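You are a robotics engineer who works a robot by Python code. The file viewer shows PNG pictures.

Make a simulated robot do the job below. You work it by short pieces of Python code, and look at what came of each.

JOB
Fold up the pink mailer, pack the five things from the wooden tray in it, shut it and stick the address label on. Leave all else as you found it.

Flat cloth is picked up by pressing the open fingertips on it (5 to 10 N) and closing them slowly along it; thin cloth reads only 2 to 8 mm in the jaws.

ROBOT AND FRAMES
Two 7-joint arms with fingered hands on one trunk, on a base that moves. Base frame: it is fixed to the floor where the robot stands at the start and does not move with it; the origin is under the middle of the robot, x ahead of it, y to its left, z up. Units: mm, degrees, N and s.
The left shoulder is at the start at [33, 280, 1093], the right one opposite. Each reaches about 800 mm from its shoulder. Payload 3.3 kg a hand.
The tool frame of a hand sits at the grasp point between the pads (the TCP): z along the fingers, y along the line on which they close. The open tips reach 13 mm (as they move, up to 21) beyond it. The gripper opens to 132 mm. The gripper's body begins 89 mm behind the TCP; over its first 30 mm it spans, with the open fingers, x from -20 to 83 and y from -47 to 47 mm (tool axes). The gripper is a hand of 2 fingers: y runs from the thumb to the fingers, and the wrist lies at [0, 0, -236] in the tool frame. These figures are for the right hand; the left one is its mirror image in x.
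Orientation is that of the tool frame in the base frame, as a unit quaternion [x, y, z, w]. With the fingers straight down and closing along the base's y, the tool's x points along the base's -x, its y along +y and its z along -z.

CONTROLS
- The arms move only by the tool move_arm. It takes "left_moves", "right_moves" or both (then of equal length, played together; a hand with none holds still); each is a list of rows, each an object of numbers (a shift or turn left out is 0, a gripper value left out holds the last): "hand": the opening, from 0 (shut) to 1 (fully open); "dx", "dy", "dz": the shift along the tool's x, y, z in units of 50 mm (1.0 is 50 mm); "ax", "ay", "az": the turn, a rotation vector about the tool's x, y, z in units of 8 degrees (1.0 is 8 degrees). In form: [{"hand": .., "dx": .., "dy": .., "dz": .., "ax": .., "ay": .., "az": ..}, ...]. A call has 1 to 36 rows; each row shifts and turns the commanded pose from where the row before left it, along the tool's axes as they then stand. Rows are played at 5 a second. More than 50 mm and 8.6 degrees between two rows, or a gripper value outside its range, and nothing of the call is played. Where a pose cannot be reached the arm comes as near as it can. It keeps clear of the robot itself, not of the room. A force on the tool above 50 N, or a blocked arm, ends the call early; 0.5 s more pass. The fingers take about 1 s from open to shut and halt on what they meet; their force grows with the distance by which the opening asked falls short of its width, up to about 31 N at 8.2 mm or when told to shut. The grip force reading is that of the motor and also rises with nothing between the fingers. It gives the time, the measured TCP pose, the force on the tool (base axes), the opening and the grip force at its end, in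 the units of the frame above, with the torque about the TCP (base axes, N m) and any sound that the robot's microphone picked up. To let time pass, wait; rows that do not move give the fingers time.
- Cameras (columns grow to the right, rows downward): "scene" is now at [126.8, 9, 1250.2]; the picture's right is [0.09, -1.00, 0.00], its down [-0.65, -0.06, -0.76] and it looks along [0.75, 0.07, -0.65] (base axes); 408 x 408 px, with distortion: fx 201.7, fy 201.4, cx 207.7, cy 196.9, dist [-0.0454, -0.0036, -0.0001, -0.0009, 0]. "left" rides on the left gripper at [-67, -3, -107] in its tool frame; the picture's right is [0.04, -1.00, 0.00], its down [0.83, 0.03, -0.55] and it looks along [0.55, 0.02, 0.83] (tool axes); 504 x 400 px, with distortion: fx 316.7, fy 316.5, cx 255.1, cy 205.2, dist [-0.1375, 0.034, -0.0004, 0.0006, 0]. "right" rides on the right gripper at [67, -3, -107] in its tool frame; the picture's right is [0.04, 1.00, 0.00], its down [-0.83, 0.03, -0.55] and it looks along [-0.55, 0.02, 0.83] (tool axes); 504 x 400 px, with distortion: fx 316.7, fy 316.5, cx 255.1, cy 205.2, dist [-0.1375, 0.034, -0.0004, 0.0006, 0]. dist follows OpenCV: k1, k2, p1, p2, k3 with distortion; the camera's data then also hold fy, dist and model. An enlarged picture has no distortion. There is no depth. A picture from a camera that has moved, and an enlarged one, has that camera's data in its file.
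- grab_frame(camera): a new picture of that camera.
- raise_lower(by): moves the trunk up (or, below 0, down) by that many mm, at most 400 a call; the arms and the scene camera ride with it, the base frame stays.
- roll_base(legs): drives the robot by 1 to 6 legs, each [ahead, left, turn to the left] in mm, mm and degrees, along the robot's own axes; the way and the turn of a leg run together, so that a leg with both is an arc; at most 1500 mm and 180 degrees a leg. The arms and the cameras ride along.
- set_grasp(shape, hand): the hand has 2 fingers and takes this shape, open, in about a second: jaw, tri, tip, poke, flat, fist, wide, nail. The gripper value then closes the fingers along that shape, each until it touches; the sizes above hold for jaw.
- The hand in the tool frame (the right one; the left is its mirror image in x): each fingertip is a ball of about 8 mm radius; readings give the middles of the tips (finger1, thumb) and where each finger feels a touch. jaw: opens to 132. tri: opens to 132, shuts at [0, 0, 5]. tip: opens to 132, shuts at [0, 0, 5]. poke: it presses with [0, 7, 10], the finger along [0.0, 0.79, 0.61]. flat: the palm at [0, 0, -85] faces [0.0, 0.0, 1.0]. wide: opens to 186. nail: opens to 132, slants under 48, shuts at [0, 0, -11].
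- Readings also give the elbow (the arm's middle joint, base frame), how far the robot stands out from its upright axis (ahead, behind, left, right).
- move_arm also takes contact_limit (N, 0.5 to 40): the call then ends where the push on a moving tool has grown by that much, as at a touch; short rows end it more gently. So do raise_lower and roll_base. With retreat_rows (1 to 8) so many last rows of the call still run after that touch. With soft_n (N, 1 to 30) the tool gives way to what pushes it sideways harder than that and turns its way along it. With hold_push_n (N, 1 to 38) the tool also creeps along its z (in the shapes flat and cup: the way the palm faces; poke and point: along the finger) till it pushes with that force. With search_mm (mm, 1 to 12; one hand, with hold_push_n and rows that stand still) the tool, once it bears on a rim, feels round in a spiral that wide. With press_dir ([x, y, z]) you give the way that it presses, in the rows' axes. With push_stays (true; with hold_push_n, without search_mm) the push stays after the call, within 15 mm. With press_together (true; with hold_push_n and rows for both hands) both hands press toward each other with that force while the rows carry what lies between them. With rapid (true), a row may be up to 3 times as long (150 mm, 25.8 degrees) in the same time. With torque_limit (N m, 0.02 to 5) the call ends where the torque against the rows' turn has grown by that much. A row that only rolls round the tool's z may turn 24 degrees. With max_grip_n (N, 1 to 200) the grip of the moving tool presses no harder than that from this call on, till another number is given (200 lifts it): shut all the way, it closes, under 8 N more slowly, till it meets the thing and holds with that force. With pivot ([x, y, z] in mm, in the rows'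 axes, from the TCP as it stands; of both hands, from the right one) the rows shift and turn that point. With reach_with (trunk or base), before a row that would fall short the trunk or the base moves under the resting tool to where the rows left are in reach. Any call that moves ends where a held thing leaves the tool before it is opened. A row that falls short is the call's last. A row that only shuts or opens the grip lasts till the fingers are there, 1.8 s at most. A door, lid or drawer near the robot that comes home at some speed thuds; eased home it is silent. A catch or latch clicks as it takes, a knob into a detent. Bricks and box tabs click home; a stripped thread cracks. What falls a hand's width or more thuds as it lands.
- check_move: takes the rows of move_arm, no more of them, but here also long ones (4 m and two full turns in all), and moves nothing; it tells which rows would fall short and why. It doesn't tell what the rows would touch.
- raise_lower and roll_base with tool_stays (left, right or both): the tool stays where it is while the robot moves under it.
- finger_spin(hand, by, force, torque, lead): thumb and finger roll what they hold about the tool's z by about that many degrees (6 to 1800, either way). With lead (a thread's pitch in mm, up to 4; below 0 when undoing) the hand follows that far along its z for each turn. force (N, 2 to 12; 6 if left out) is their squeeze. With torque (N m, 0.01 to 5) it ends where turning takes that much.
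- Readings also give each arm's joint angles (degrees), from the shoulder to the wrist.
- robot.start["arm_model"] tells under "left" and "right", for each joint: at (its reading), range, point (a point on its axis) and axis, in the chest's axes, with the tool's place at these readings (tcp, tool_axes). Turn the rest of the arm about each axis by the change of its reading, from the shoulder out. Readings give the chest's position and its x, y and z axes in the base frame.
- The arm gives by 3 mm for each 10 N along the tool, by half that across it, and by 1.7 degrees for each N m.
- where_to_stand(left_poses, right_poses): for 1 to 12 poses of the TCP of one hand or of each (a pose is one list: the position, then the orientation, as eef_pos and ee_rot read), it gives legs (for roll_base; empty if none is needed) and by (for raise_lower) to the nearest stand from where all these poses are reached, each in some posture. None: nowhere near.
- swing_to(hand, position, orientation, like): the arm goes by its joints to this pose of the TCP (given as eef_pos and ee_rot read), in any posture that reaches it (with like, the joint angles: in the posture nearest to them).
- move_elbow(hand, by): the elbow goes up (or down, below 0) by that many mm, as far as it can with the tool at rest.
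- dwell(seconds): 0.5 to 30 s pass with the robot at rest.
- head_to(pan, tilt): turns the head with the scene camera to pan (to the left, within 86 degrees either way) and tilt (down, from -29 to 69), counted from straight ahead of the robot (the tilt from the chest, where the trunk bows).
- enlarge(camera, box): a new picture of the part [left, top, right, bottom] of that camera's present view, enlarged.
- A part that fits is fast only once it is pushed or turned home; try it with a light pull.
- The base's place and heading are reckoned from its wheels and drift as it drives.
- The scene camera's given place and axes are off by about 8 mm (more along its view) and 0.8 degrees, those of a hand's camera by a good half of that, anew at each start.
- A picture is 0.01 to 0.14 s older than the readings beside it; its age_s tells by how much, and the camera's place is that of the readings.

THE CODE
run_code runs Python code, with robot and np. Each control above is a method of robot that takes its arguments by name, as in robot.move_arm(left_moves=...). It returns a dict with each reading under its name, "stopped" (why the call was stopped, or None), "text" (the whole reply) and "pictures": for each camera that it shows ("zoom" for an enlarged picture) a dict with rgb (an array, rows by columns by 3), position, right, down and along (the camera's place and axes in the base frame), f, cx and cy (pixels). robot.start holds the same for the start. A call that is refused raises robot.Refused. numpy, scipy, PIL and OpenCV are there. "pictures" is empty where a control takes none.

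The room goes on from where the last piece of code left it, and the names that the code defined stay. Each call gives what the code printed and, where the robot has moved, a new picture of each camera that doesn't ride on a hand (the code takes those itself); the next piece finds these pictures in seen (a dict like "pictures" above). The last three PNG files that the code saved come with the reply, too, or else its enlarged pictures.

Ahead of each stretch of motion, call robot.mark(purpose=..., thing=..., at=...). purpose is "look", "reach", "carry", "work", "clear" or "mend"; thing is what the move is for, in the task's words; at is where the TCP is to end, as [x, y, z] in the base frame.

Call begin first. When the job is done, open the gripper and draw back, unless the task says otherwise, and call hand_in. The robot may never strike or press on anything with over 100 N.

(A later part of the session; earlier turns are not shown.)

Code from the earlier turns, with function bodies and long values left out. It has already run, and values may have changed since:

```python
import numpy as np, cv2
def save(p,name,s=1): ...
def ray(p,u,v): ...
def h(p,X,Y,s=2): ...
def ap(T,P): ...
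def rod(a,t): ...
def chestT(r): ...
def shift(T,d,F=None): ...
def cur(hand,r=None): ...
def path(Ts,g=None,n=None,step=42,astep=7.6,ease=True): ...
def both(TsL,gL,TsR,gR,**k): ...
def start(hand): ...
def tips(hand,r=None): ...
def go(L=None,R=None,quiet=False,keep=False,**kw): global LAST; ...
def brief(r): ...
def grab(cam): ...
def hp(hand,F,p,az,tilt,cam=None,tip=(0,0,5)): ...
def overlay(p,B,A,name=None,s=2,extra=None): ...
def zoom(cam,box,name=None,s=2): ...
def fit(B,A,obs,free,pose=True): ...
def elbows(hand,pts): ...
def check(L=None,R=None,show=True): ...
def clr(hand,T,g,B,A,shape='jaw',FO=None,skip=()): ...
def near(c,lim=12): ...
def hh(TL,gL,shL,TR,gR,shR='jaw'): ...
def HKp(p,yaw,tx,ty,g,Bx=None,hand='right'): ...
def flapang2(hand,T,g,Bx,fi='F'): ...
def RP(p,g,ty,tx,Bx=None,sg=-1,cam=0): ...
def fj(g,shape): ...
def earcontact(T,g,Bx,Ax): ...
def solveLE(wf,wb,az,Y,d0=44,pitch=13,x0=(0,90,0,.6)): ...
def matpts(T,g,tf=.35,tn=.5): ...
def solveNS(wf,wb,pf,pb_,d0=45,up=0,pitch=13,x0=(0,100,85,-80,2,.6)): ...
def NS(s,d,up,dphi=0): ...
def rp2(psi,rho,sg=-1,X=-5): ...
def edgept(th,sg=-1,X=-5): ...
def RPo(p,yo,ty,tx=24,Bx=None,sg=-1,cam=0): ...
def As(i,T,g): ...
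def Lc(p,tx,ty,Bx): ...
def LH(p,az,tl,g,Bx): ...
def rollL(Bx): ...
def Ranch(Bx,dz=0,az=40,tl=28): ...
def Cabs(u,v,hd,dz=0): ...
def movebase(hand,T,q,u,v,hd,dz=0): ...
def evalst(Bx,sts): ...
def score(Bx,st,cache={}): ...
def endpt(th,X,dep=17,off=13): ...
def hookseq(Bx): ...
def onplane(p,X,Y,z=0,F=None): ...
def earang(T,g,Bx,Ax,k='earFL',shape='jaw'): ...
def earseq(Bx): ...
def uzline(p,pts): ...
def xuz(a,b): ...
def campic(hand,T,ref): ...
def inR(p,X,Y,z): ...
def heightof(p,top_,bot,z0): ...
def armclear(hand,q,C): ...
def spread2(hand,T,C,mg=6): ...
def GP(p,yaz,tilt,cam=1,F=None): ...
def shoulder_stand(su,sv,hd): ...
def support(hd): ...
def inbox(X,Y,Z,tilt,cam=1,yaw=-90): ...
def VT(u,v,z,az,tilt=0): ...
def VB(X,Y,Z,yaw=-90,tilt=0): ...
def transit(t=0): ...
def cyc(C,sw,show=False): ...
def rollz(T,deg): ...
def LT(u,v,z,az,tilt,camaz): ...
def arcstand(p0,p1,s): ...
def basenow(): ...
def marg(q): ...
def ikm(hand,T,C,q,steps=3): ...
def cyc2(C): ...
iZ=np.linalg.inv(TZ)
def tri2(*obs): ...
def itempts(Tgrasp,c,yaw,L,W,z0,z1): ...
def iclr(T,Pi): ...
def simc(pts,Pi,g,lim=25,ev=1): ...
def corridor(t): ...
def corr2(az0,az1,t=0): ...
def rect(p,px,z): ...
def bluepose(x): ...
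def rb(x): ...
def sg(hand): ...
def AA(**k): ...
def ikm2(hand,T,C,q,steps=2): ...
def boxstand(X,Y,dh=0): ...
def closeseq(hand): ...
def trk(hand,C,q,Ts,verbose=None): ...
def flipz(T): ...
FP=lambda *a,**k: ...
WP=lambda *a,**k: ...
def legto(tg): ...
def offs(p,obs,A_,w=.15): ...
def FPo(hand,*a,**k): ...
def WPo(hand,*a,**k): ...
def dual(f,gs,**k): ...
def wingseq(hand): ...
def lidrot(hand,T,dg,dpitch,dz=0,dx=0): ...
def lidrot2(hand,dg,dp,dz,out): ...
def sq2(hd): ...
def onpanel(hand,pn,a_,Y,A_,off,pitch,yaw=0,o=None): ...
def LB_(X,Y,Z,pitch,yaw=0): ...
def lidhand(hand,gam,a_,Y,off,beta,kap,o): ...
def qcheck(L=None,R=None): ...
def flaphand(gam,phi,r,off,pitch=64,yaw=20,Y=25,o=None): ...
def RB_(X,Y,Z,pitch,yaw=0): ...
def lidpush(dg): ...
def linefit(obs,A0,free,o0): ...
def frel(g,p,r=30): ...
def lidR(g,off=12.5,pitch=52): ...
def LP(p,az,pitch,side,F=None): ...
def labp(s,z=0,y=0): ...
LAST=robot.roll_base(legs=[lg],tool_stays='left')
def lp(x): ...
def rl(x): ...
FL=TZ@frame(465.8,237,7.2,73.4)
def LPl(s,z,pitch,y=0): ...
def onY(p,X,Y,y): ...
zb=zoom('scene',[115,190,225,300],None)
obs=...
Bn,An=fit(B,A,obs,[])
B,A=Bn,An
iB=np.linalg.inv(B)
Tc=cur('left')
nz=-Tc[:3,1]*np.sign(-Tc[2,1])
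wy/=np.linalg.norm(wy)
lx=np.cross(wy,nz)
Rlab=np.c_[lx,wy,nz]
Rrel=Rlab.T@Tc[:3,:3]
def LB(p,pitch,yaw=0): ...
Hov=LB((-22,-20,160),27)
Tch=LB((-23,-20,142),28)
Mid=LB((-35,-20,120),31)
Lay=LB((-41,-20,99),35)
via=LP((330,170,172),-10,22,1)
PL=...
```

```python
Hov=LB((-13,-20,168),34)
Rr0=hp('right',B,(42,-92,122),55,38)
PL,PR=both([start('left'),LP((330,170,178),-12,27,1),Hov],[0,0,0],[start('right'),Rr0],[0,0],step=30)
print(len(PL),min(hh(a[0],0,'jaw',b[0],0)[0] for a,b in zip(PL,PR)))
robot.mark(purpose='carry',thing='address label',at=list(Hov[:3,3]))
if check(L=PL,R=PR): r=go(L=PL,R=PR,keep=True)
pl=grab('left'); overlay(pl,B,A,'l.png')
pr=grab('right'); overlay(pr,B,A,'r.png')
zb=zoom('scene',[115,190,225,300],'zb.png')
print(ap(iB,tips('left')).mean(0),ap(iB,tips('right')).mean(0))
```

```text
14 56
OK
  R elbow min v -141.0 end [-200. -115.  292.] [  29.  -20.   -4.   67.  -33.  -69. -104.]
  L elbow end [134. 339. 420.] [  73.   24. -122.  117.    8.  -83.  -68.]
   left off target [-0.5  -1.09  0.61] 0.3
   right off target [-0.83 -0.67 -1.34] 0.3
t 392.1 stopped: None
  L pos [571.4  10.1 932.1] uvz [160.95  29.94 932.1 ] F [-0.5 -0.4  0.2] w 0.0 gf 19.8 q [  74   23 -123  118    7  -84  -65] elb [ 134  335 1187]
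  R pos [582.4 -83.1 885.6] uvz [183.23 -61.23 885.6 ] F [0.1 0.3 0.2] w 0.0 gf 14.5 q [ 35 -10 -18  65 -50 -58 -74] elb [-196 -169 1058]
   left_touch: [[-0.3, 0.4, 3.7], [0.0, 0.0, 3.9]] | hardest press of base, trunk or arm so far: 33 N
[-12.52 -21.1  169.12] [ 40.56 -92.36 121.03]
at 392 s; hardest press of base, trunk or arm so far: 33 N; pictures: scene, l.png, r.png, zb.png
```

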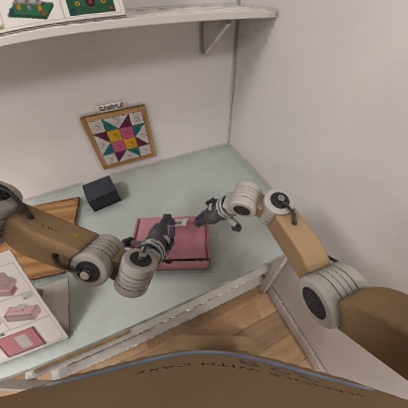

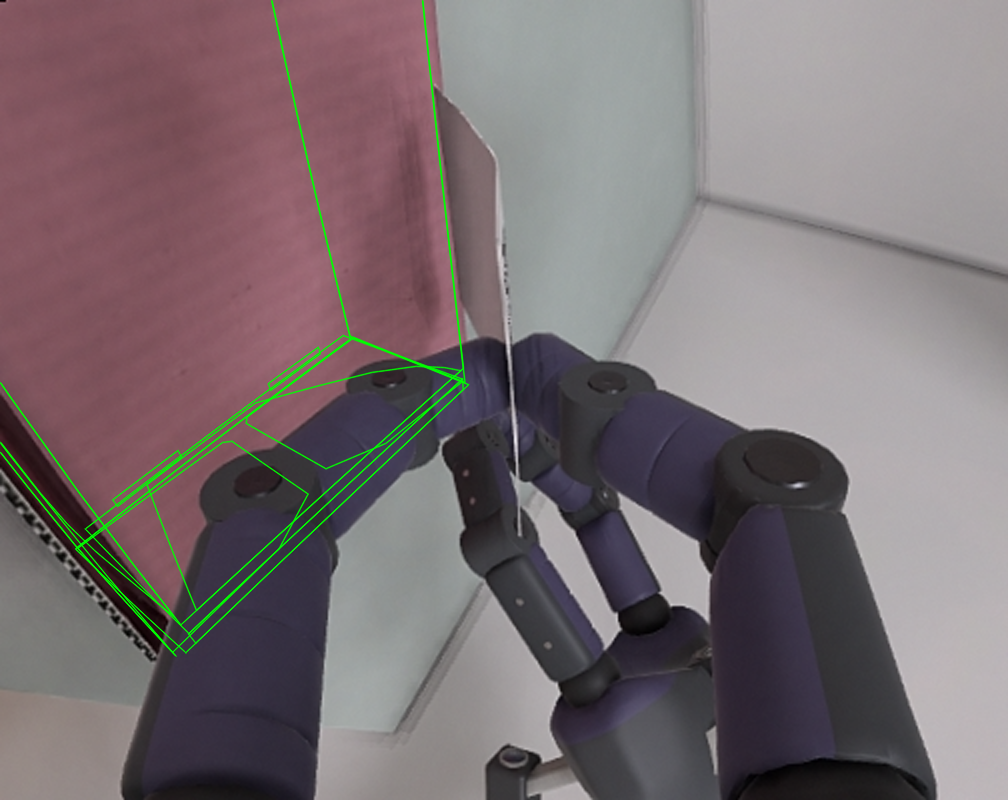

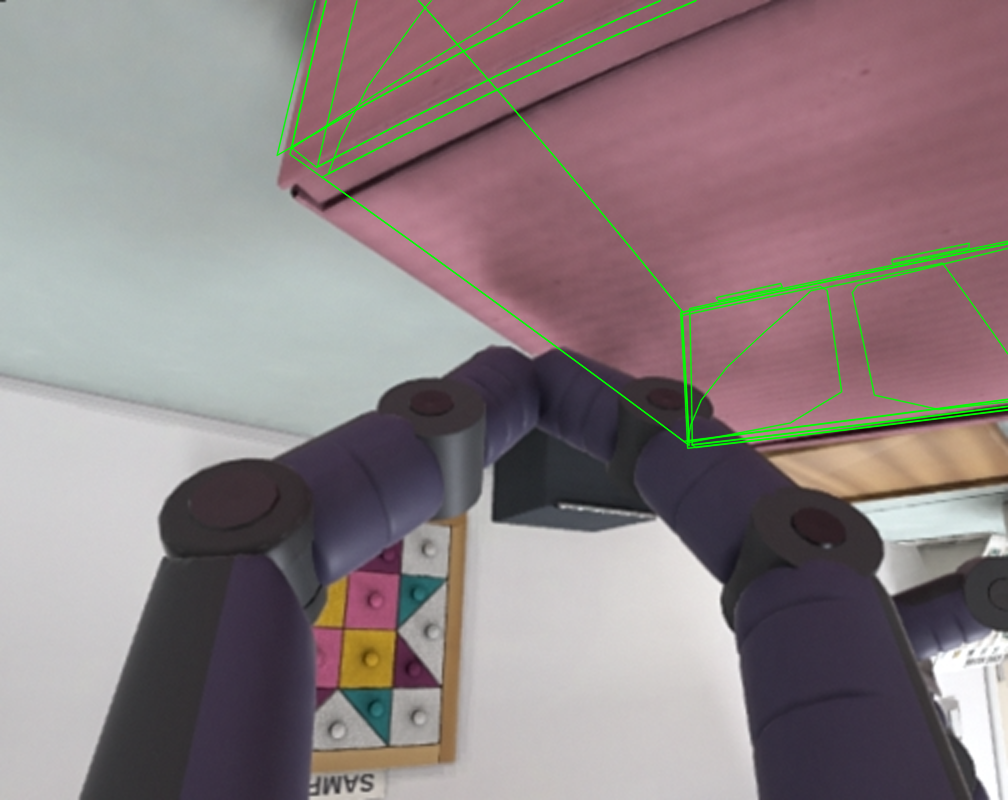

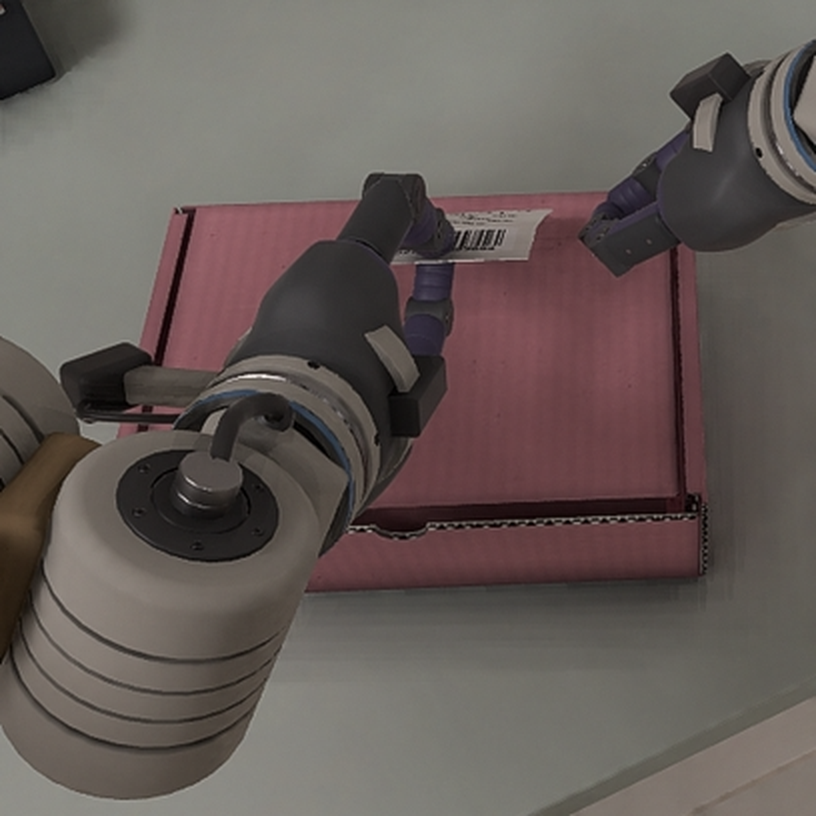

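```python
def onYB(p,X,Y,y):
    o,d=ray(*h(p,X,Y)); o=ap(iB,o); d=iB[:3,:3]@d; return o+d*(y-o[1])/d[1]
def tr(a,b):
    (o1,d1),(o2,d2)=ray(*h(*a)),ray(*h(*b)); t=np.linalg.lstsq(np.c_[d1,-d2],o2-o1,rcond=None)[0]; p1,p2=o1+d1*t[0],o2+d2*t[1]; return ap(iB,(p1+p2)/2).round(1),np.linalg.norm(p1-p2).round(1)
print('far R',tr((pl,465,303),(zb,552,210)),'near R',tr((pl,521,535),(zb,528,261)))
for X,Y,y in [(434,86,16.5),(495,157,16.5),(501,240,16.5),(465,303,-58.5),(521,535,-58.5)]: print(X,Y,onYB(pl,X,Y,y))
zl=zoom('left',[170,20,290,200],'zl.png')
```

```text
far R (array([ 57.7, -61.1,  98.9]), np.float64(2.0)) near R (array([-21. , -58.7, 173.7]), np.float64(2.5))
434 86 [54.36 16.5  99.37]
495 157 [ 13.24  16.5  149.29]
501 240 [-17.96  16.5  171.96]
465 303 [ 55.58 -58.5  101.82]
521 535 [-20.03 -58.5  174.4 ]
at 392 s; hardest press of base, trunk or arm so far: 33 N; pictures: zl.png
```

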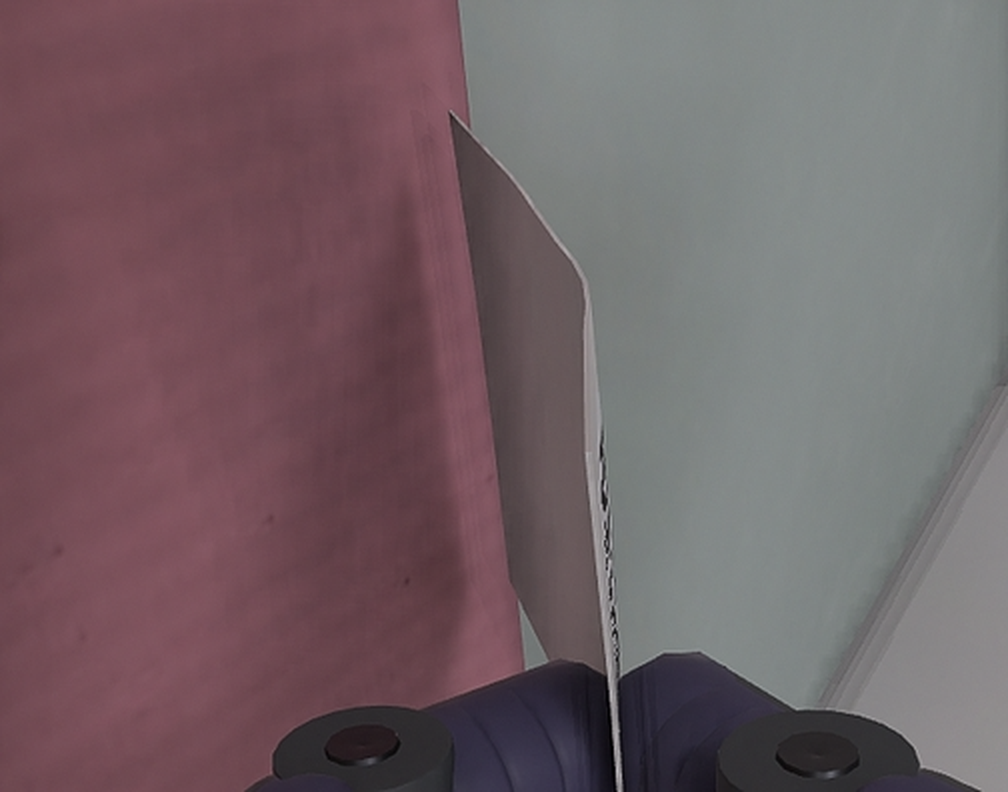

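```python
Lay=LB((-38,-20,99),35)
Ts=[start('left'),LB((-13.5,-20,148),34),LB((-22,-20,137),34),LB((-29.5,-20,124),34.5),LB((-34.5,-20,111),35),Lay]
PL=path(Ts,[0]*6,step=9)
robot.mark(purpose='carry',thing='address label',at=list(Lay[:3,3]))
if check(L=PL): r=go(L=PL,keep=True,contact_limit=4)
pl=grab('left'); save(pl,'l.png',2)
pr=grab('right'); save(pr,'r.png',2)
zb=zoom('scene',[115,190,225,300],'zb.png')
print(ap(iB,tips('left')).mean(0),ap(iB,tips('right')).mean(0))
```

```text
OK
  L elbow end [123. 284. 416.] [  74.   12. -141.  108.   13.  -82.  -52.]
   left off target [-0.13 -1.66 -0.75] 0.3
t 395.7 stopped: None
  L pos [550.2  22.1 861.8] uvz [138.45  39.27 861.8 ] F [-0.5 -1.3  0.4] w 0.0 gf 20.2 q [  75   11 -142  109   13  -83  -50] elb [ 121  279 1181]
  R pos [582.3 -83.2 885.6] uvz [183.14 -61.34 885.6 ] F [ 0.1 -0.4 -0.5] w 0.0 gf 15.1 q [ 35 -10 -18  65 -50 -58 -74] elb [-196 -169 1058]
   left_touch: [[-0.5, 0.3, 4.0], [-0.8, 0.1, 3.8]] | hardest press of base, trunk or arm so far: 33 N
[-37.45 -21.27  98.39] [ 40.52 -92.5  121.03]
at 396 s; hardest press of base, trunk or arm so far: 33 N; pictures: scene, l.png, r.png, zb.png
```

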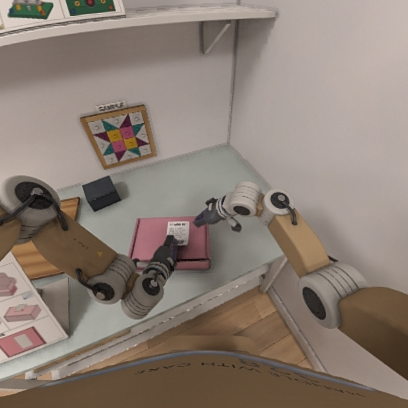

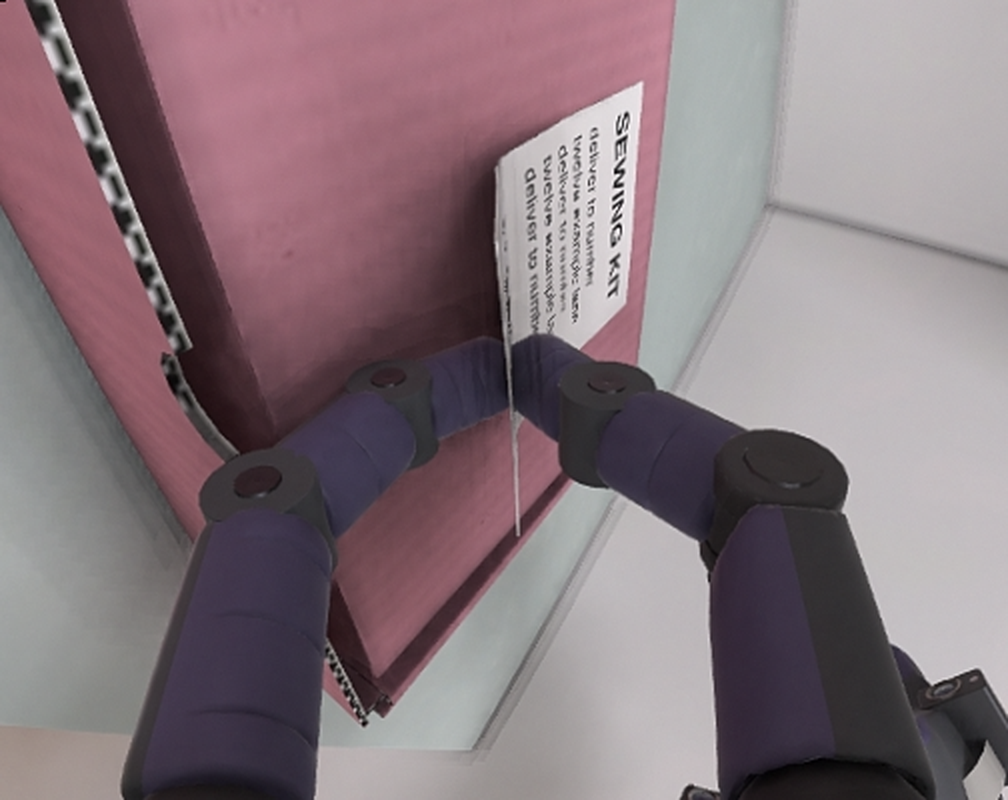

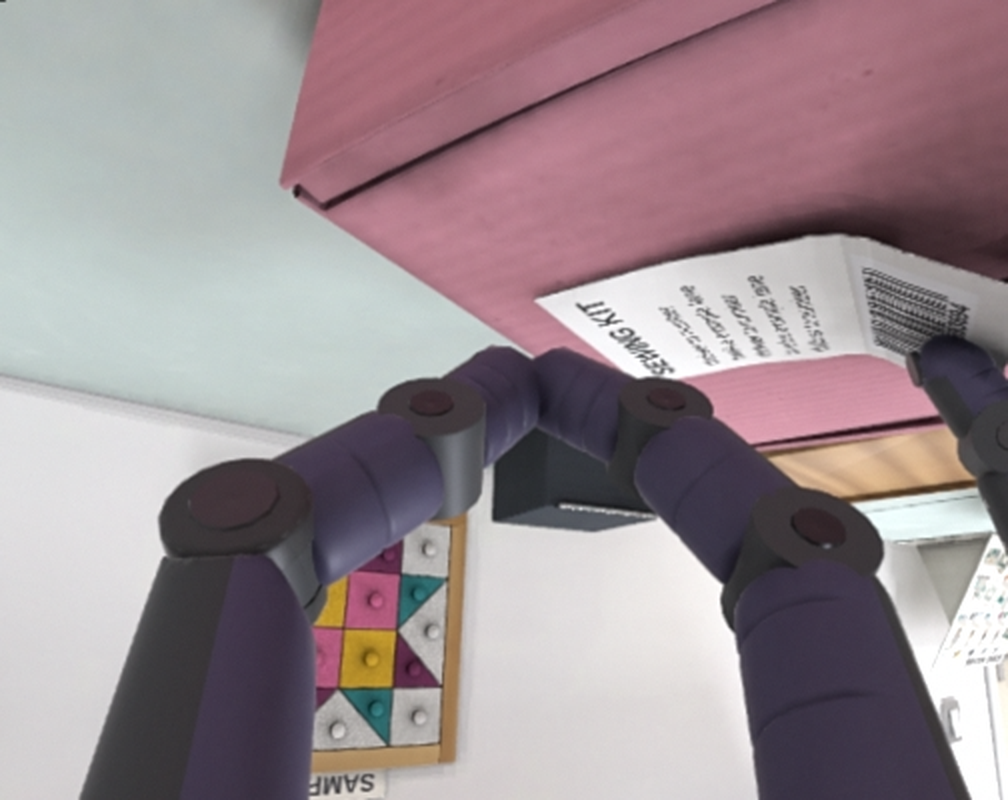

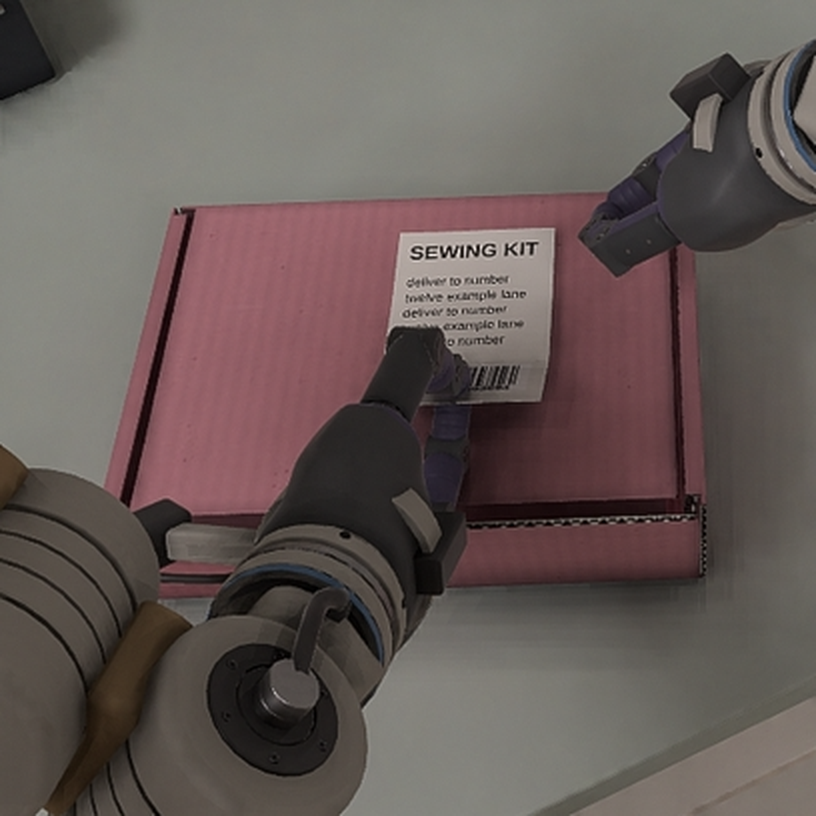

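```python
print('label corners',[onplane(zb,X,Y,79,B)[:2].round(1) for X,Y in [(400,233),(554,228)]])
def RP(x,y,z,az=60,tl=35): return hp('right',B,(x,y,z),az,tl)
Tk=RP(39,-24,92)
PR=path([start('right'),RP(40,-45,110,58,36),RP(39,-26,100),Tk],[0]*4,step=18)
print(min(hh(cur('left'),0,'jaw',b[0],0)[0] for b in PR))
robot.mark(purpose='reach',thing='address label',at=list(Tk[:3,3]))
if check(R=PR):
    r=go(R=PR,keep=True)
    robot.mark(purpose='work',thing='address label',at=list(shift(Tk,(0,0,-4))[:3,3]))
    dn=list(Tk[:3,:3].T@np.array([0,0,-1.]))
    r=go(R=[(Tk,0.0)]*7,hold_push_n=6,press_dir=dn,push_stays=True)
print(ap(iB,tips('right')))
pl=grab('left'); save(pl,'l.png',2)
pr=grab('right'); save(pr,'r.png',2)
zb=zoom('scene',[115,190,225,300],'zb.png')
```

```text
label corners [array([60.9, 13.1]), array([ 60.3, -61.1])]
15
OK
  R elbow min v -165.0 end [-148. -137.  343.] [ 46. -19. -27.  38. -35. -47. -85.]
   right off target [-1.38 -0.5  -0.6 ] 0.2
t 398.6 stopped: None
  L pos [550.1  22.5 861.9] uvz [138.3   39.65 861.9 ] F [0.2 0.1 0.6] w 0.0 gf 20.0 q [  75   11 -142  109   13  -83  -50] elb [ 119  278 1180]
  R pos [613.8 -22.8 856.5] uvz [207.04   2.45 856.5 ] F [0.4 0.6 0.7] w 0.0 gf 15.3 q [ 54 -14 -52  36 -44 -31 -57] elb [-137 -161 1129]
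   left_touch: [[0.0, -0.4, 4.1], [0.4, 0.0, 4.2]] | hardest press of base, trunk or arm so far: 33 N
   right off target [ 0.22 -0.9  -3.6 ] 0.4
t 400.2 stopped: None
  L pos [550.1  22.6 861.8] uvz [138.29  39.75 861.8 ] F [-0.2  0.1 -1.4] w 0.0 gf 19.1 q [  75   11 -142  109   13  -83  -50] elb [ 119  278 1180]
  R pos [615.4 -23.2 853.5] uvz [208.68   2.25 853.5 ] F [0.1 1.3 3.7] w 0.0 gf 15.0 q [ 54 -14 -52  35 -44 -30 -57] elb [-135 -160 1129]
   left_mean force: [-0.14, -0.36, -0.01] | left_touch: [[-0.8, 1.3, 3.2], [-0.2, -0.1, 4.0]] | right_mean force: [-0.48, 0.06, 4.75] | hardest press of base, trunk or arm so far: 33 N
[[ 33.91 -21.6   88.38]
 [ 43.15 -26.58  89.2 ]]
at 400 s; hardest press of base, trunk or arm so far: 33 N; pictures: scene, l.png, r.png, zb.png
```

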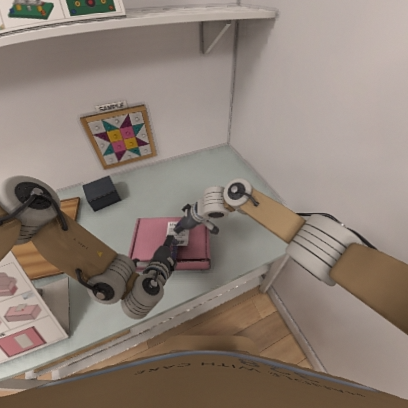

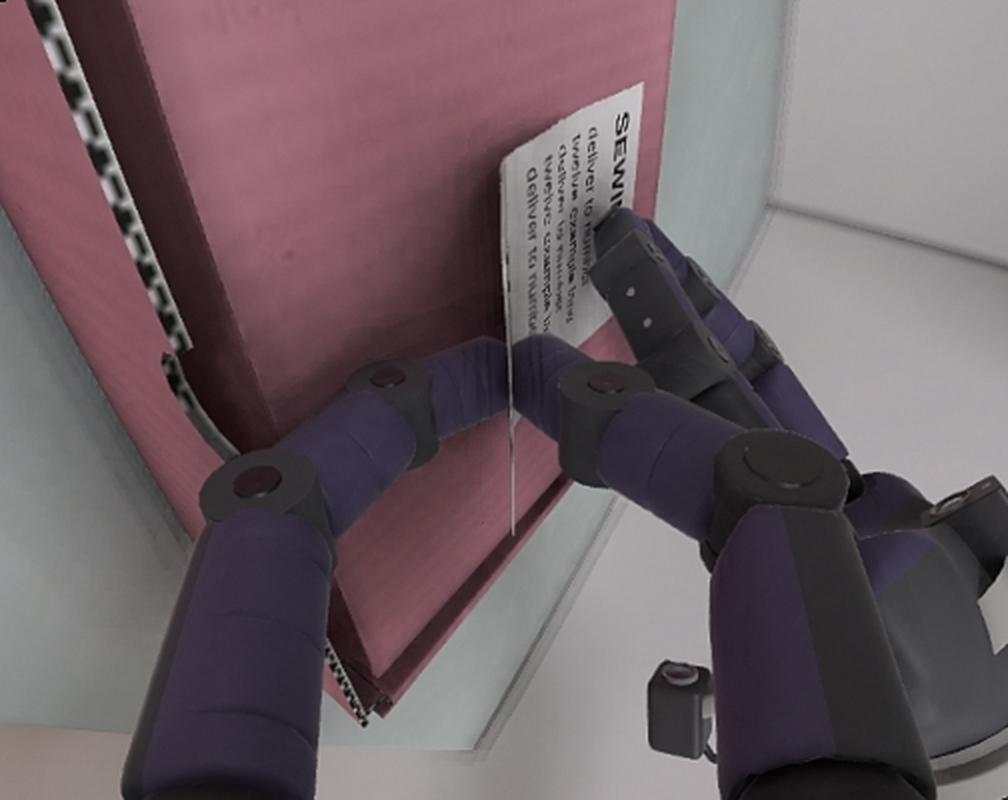

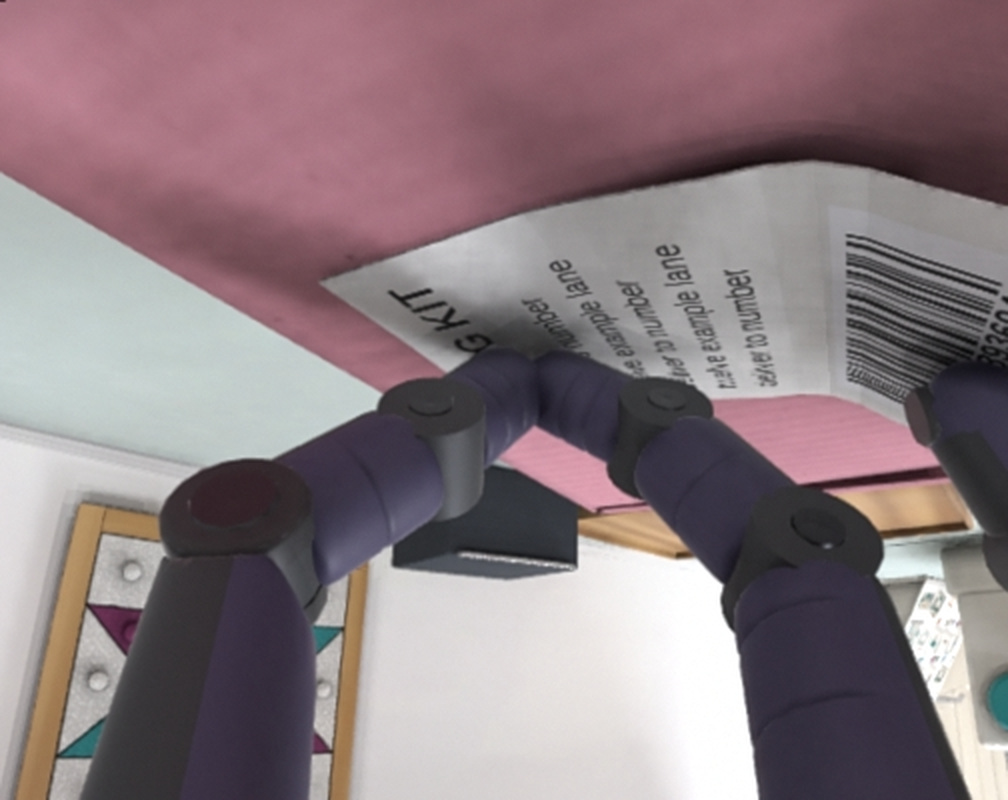

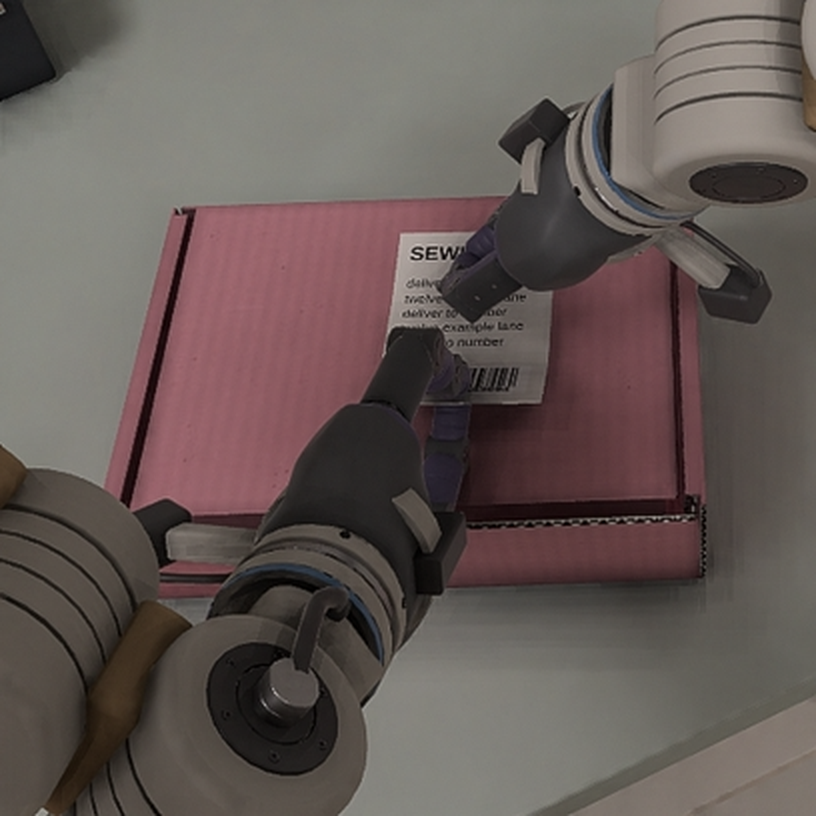

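```python
L1=LB((-38,-20,100.5),35); L2=LB((-72,-20,106),35); L3=LB((-100,20,150),42,-8); L4=LB((-95,110,190),50,-15)
for T,g in ((L1,.09),(L2,.09),(L3,.3),(L4,.6)): print(near(clr('left',T,g,B,A),25),hh(T,g,'jaw',cur('right'),0))
robot.mark(purpose='clear',thing='address label',at=list(L4[:3,3]))
PL=path([L1,L2,L3,L4],[.09,.09,.3,.6],step=30)
print(check(L=[(L1,.09)]+PL)); e,q=elbows('left',[(L1,.09)]+PL); print(armclear('left',q,chestT(LAST)))
```

```text
lid:3(Ftip) front:6(Fmid) flap:7(Fmid) (10, 'Ttip', 'Fprox')
front:8(Ftip) flap:9(Ftip) lid:9(Ftip) (38, 'Ttip', 'Fprox')
 (76, 'Ttip', 'Fprox')
 (148, 'Ttip', 'Fprox')
left hand would fall short: row 7, 8, 9 (row 7: joint 3 at its end (1 is at the shoulder); short by 27.0 mm and 3.0 degrees; another posture of the arm reaches the last pose; with reach_with the robot looks for a place from which the rows are in reach)
  L elbow end [140. 280. 519.] [  96.   12. -146.  144.  -84.  -81.   46.]
False
(np.float64(176.48447174234897), np.float64(264.2353842802253))
at 400 s; hardest press of base, trunk or arm so far: 33 N; pictures: scene
```

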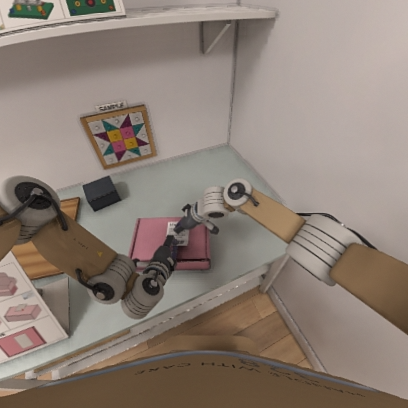

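```python
L2=LB((-70,-20,105),36)
for p3,p4 in [(((-76,20,130),42,-4),((-45,140,170),52,-8)),(((-76,20,130),44,0),((-30,150,170),55,0)),(((-74,25,130),44,0),((-10,160,165),50,0))]:
    L3=LB(*p3); L4=LB(*p4); PL=path([L1,L2,L3,L4],[.09,.09,.25,.7],step=30)
    print(len(PL),check(L=[(L1,.09)]+PL)); e,q=elbows('left',[(L1,.09)]+PL); print(armclear('left',q,chestT(LAST)),min(min(v[0] for v in clr('left',T,g,B,A).values()) for T,g in PL), ap(iZ,L4[:3,3]))
```

```text
OK
  L elbow end [125. 485. 546.] [ 106.   53. -146.  130.  -13.  -42.  -52.]
9 True
(np.float64(123.78453920991615), np.float64(269.8154749127134)) 4.262629986992147 [196.13 190.66 173.51]
left hand would fall short: row 8, 9, 10 (row 8: the arm would meet the robot's body; short by 29.0 mm and 2.0 degrees; another posture of the arm reaches the last pose; with reach_with the robot looks for a place from which the rows are in reach)
  L elbow end [-132.  251.  248.] [   7.  -22.   28.  126.  -41.  -93. -172.]
9 False
(np.float64(146.13537338769086), np.float64(222.23811644815876)) 4.411124510665013 [213.78 193.56 173.65]
OK
  L elbow end [ 82. 529. 420.] [ 50.  62. -70. 123. -44. -48. -60.]
9 True
(np.float64(115.12256905710689), np.float64(260.7584817236603)) 4.622386015320922 [235.82 194.98 168.41]
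at 400 s; hardest press of base, trunk or arm so far: 33 N; pictures: scene
```

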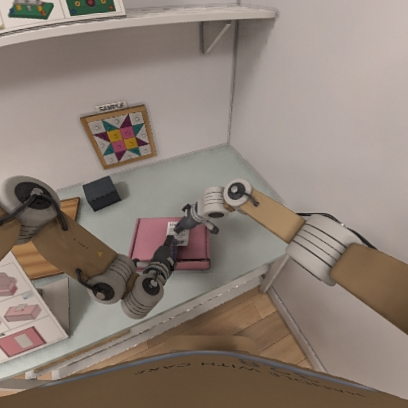

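```python
L2=LB((-68,-20,105),35.5)
robot.mark(purpose='clear',thing='address label',at=list(L2[:3,3]))
r=go(L=[(L1,.09)],keep=True,quiet=True); print(r['left_width'],r['stopped'])
PL=path([L1,L2],[.09,.09],step=12)
if check(L=PL): r=go(L=PL,keep=True)
pl=grab('left'); save(pl,'l.png',2)
pr=grab('right'); save(pr,'r.png',2)
zb=zoom('scene',[115,190,225,300],'zb.png')
```

```text
3.0 None
OK
  L elbow end [119. 273. 419.] [  75.    9. -144.  114.   13.  -88.  -49.]
   left off target [ 1.87 -1.25  0.62] 0.4
t 402.6 stopped: None
  L pos [526.3  37.6 869.2] uvz [112.84  51.74 869.2 ] F [ 2.  -1.   0.5] w 11.7 gf 0.1 q [  76    8 -144  114   13  -89  -48] elb [ 119  268 1185]
  R pos [615.4 -23.2 853.2] uvz [208.68   2.25 853.2 ] F [-0.6  1.   5.5] w 0.0 gf 14.8 q [ 54 -14 -52  35 -44 -30 -57] elb [-136 -158 1128]
   left_touch: [[-0.1, 8.0, 2.6], -] | hardest press of base, trunk or arm so far: 33 N
at 403 s; hardest press of base, trunk or arm so far: 33 N; pictures: scene, l.png, r.png, zb.png
```

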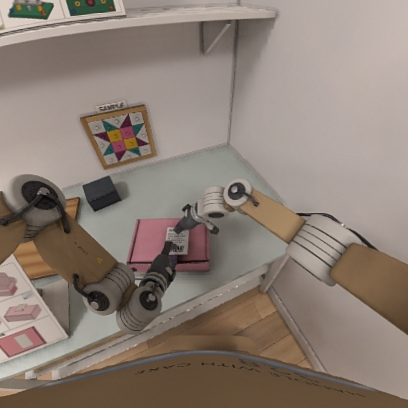

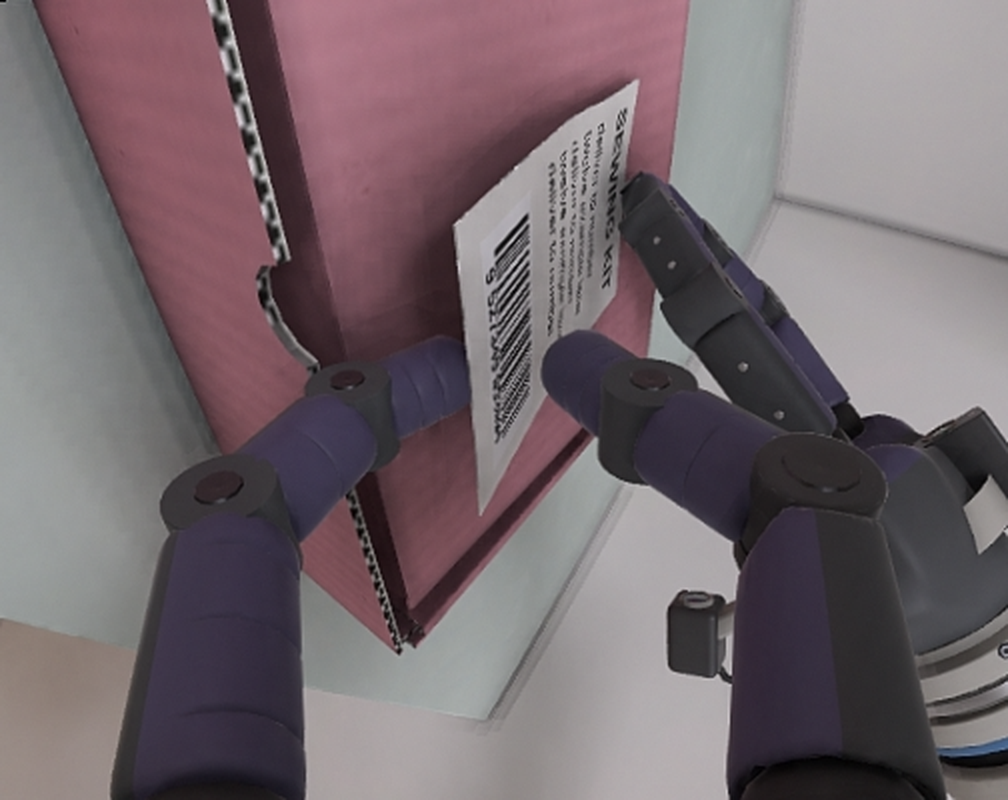

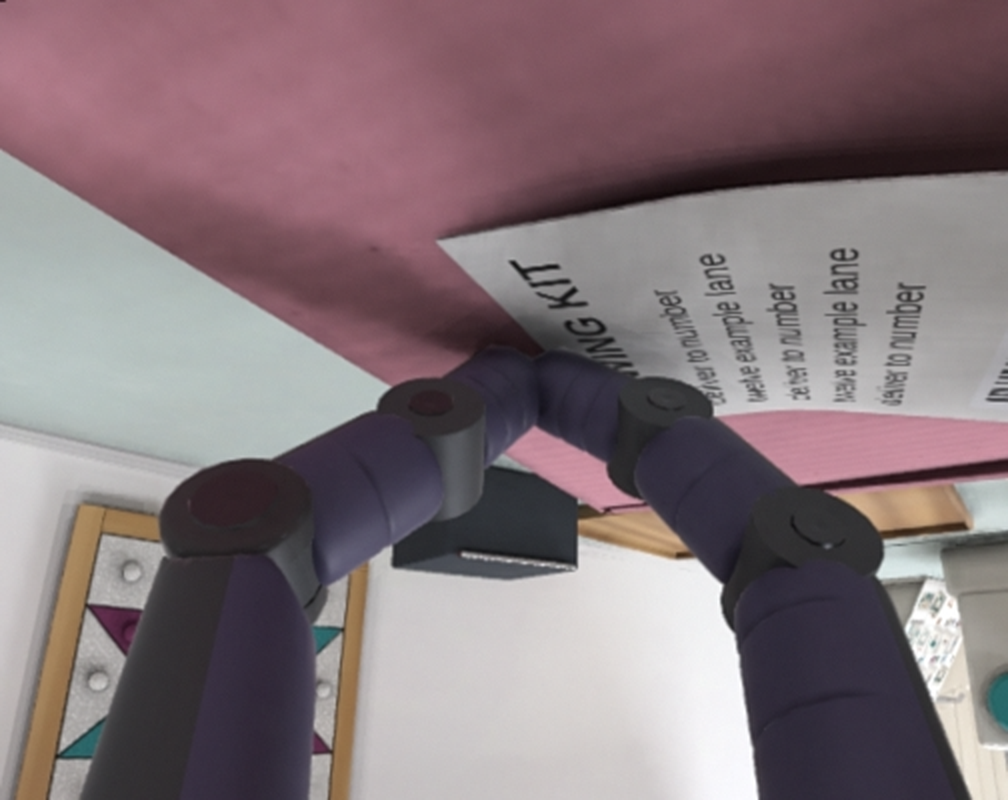

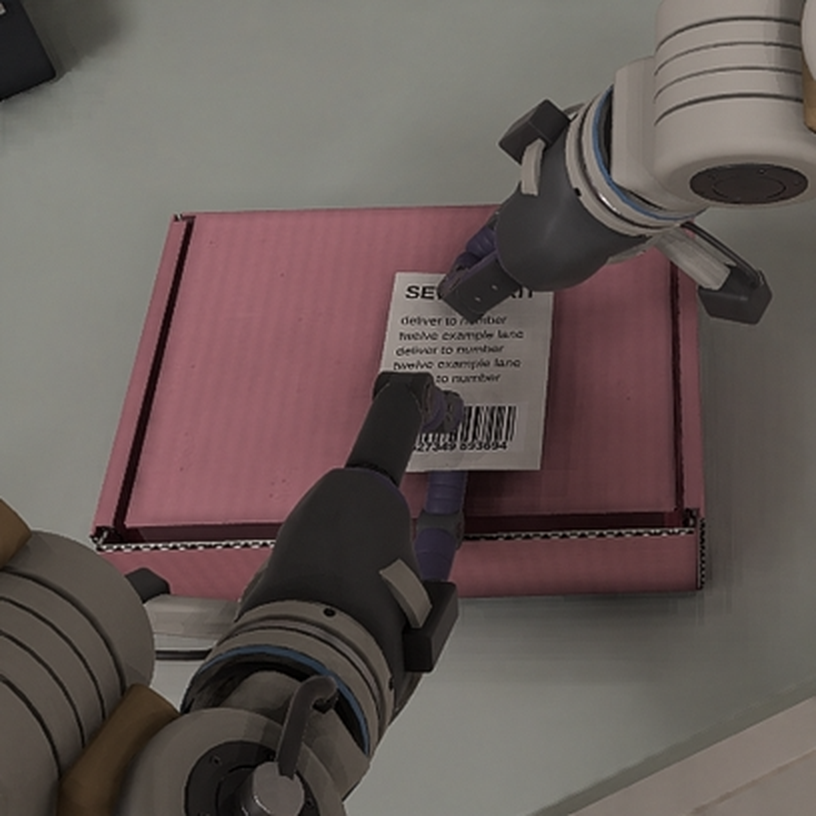

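```python
print(LAST['text'][:700])
obs=[(zb,94,546,'front',-156.4,124),(zb,699,590,'front',-80.2,-125),(zb,702,531,'front',-156.4,-124),(zb,126,527,'lid',311.5,114.8),(zb,195,214,'lid',155.4,114.8),(zb,675,512,'lid',311.5,-114.8)]
Bn,An=fit(B,A,obs,[]); print((iB@Bn)[:3,3])
print('far R',tr((pr,437,239),(zb,553,272)),'far L',tr((pl,639,79),(zb,396,272)),'near R',tr((pl,481,514),(zb,540,470)))
print('tips L',ap(iB,tips('left')),'tips R',ap(iB,tips('right')))
zl=zoom('left',[180,100,320,240],'zl.png')
zr=zoom('right',[200,50,504,250],'zr.png')
zs=zoom('scene',[155,215,200,260],'zs.png')
```

```text
time: 402.6
left_eef_pos: [526.3, 37.6, 869.2]
left_ee_rot: [-0.41, 0.785, -0.431, 0.172]
left_contact_force: [2.0, -1.0, 0.5]
left_moment: [0.0, -0.02, -0.01]
left_width: 11.7
left_grasp_force: 0.1
left_shape: jaw
left_fingertips: [[0.8, 14.6, 5.3], [0.2, -14.1, 5.0]]
left_touch: [[-0.1, 8.0, 2.6], -]
left_joint angles: [75.7, 8.4, -144.4, 113.9, 13.0, -89.1, -47.6]
left_elbow: [558.6, 251.2, 1184.6]
right_eef_pos: [615.4, -23.2, 853.2]
right_ee_rot: [-0.246, 0.92, 0.078, 0.293]
right_contact_force: [-0.6, 1.0, 5.5]
right_still pressing with: 6
right_moment: [0.08, -0.02, 0.05]
right_width: 0.0
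right_grasp_force: 14.8
right_shape: jaw
right_fingertips: [[0.2, 6.5, 4.9], [-0.5, -4.0, 4.4]]
r
res mm [1.52 0.34 2.59 0.48 3.32 0.24]
box at u,v [178.19  44.55] angle -24.2
{}
[-6.49 -0.31  0.  ]
far R (array([ 30.8, -61.5,  86.1]), np.float64(1.0)) far L (array([38.2, 13.7, 80.3]), np.float64(1.5)) near R (array([-74.3, -58.9,  98.9]), np.float64(1.1))
tips L [[-73.59 -21.01  93.31]
 [-57.25 -20.46 116.9 ]] tips R [[ 33.91 -21.6   88.08]
 [ 43.15 -26.58  88.9 ]]
at 403 s; hardest press of base, trunk or arm so far: 33 N; pictures: zl.png, zr.png, zs.png
```

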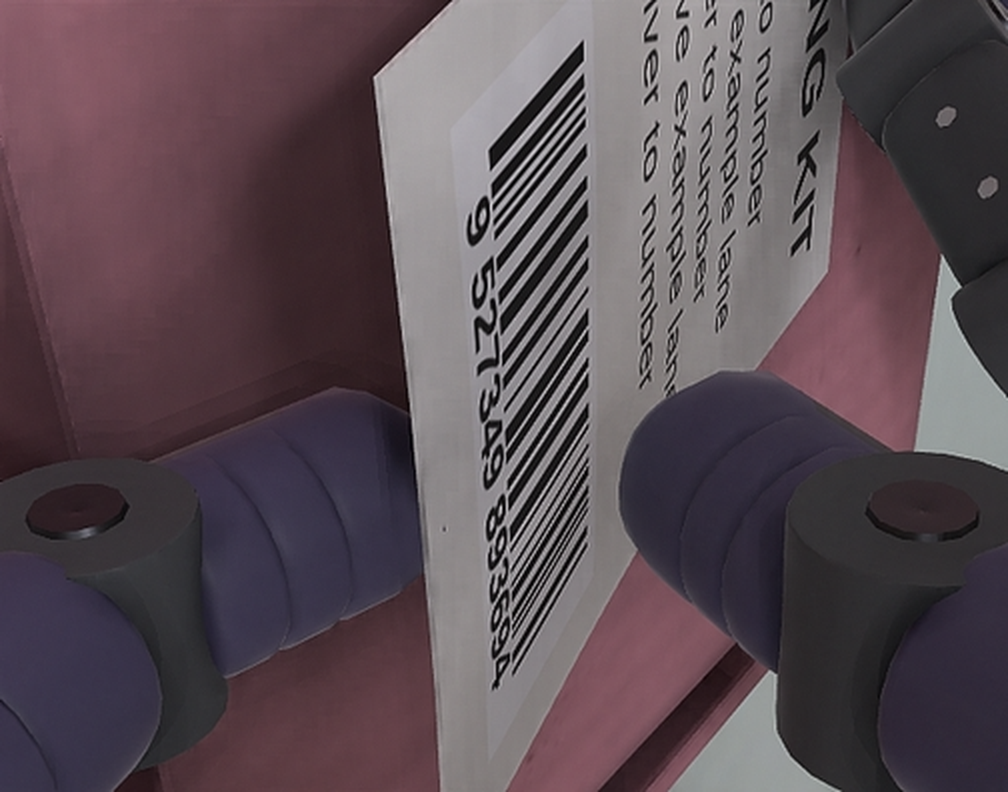

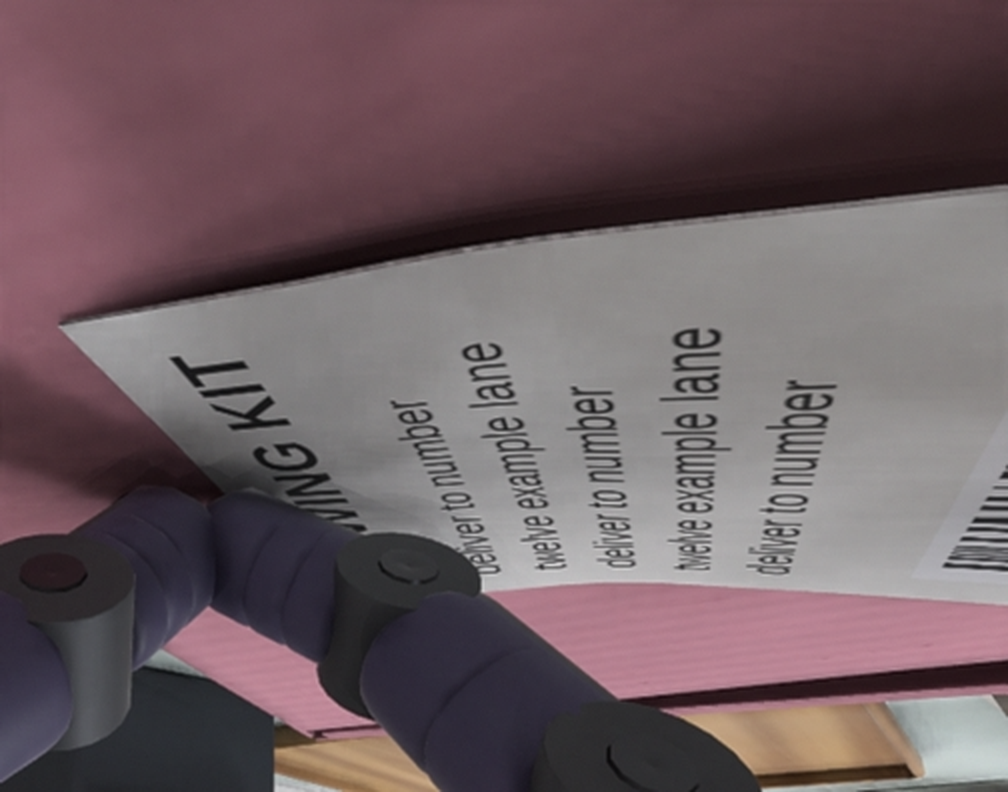

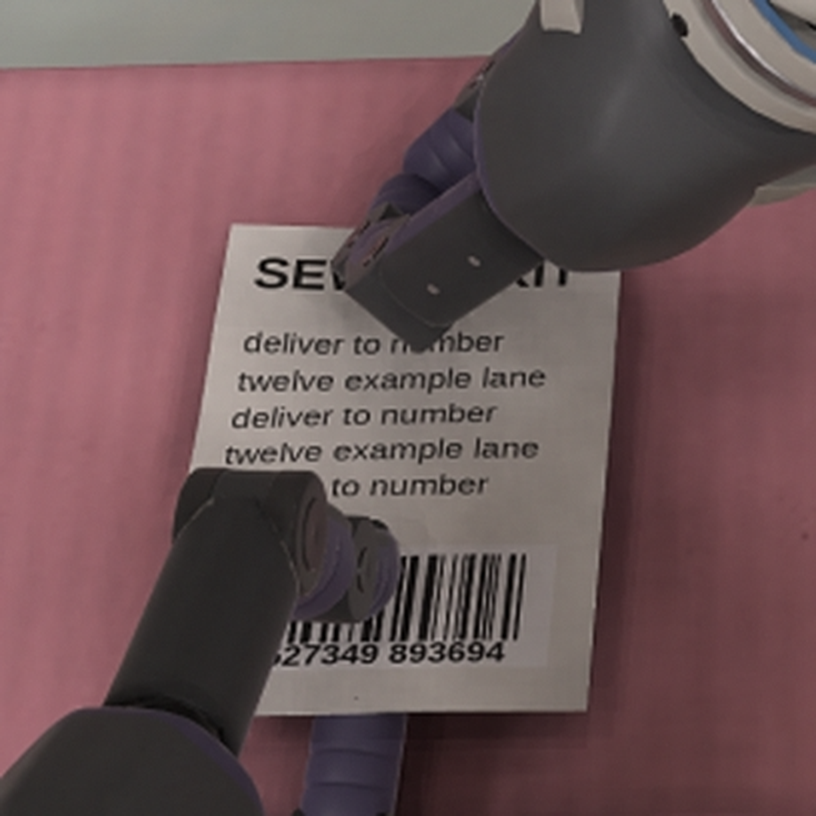

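```python
r=robot.dwell(seconds=1.0); LAST=r; brief(r)
for k in r:
    if 'force' in k and 'grasp' not in k: print(k,r[k],B[:3,:3].T@np.array(r[k]))
pl2=grab('left'); save(pl2,'l.png',2)
```

```text
t 403.7 stopped: None
  L pos [526.   37.8 869.3] uvz [112.51  51.9  869.3 ] F [ 0.1 -0.5 -0.3] w 10.1 gf 0.0 q [  76    8 -144  114   13  -89  -48] elb [ 119  268 1185]
  R pos [614.  -23.4 854. ] uvz [207.32   1.88 854.  ] F [-0.2  0.2  6. ] w 0.0 gf 15.0 q [ 54 -14 -52  35 -44 -30 -58] elb [-135 -160 1130]
   left_mean force: [0.17, -0.23, -0.33] | left_touch: [[-0.3, 6.9, 3.3], -] | right_mean force: [0.04, 0.09, 5.37] | hardest press of base, trunk or arm so far: 33 N
left_contact_force [0.1, -0.5, -0.3] [ 0.34 -0.38 -0.3 ]
left_mean force [0.17, -0.23, -0.33] [ 0.26 -0.11 -0.33]
right_contact_force [-0.2, 0.2, 6.0] [-0.27  0.07  6.  ]
right_mean force [0.04, 0.09, 5.37] [-0.01  0.1   5.37]
at 404 s; hardest press of base, trunk or arm so far: 33 N; pictures: scene, l.png
```

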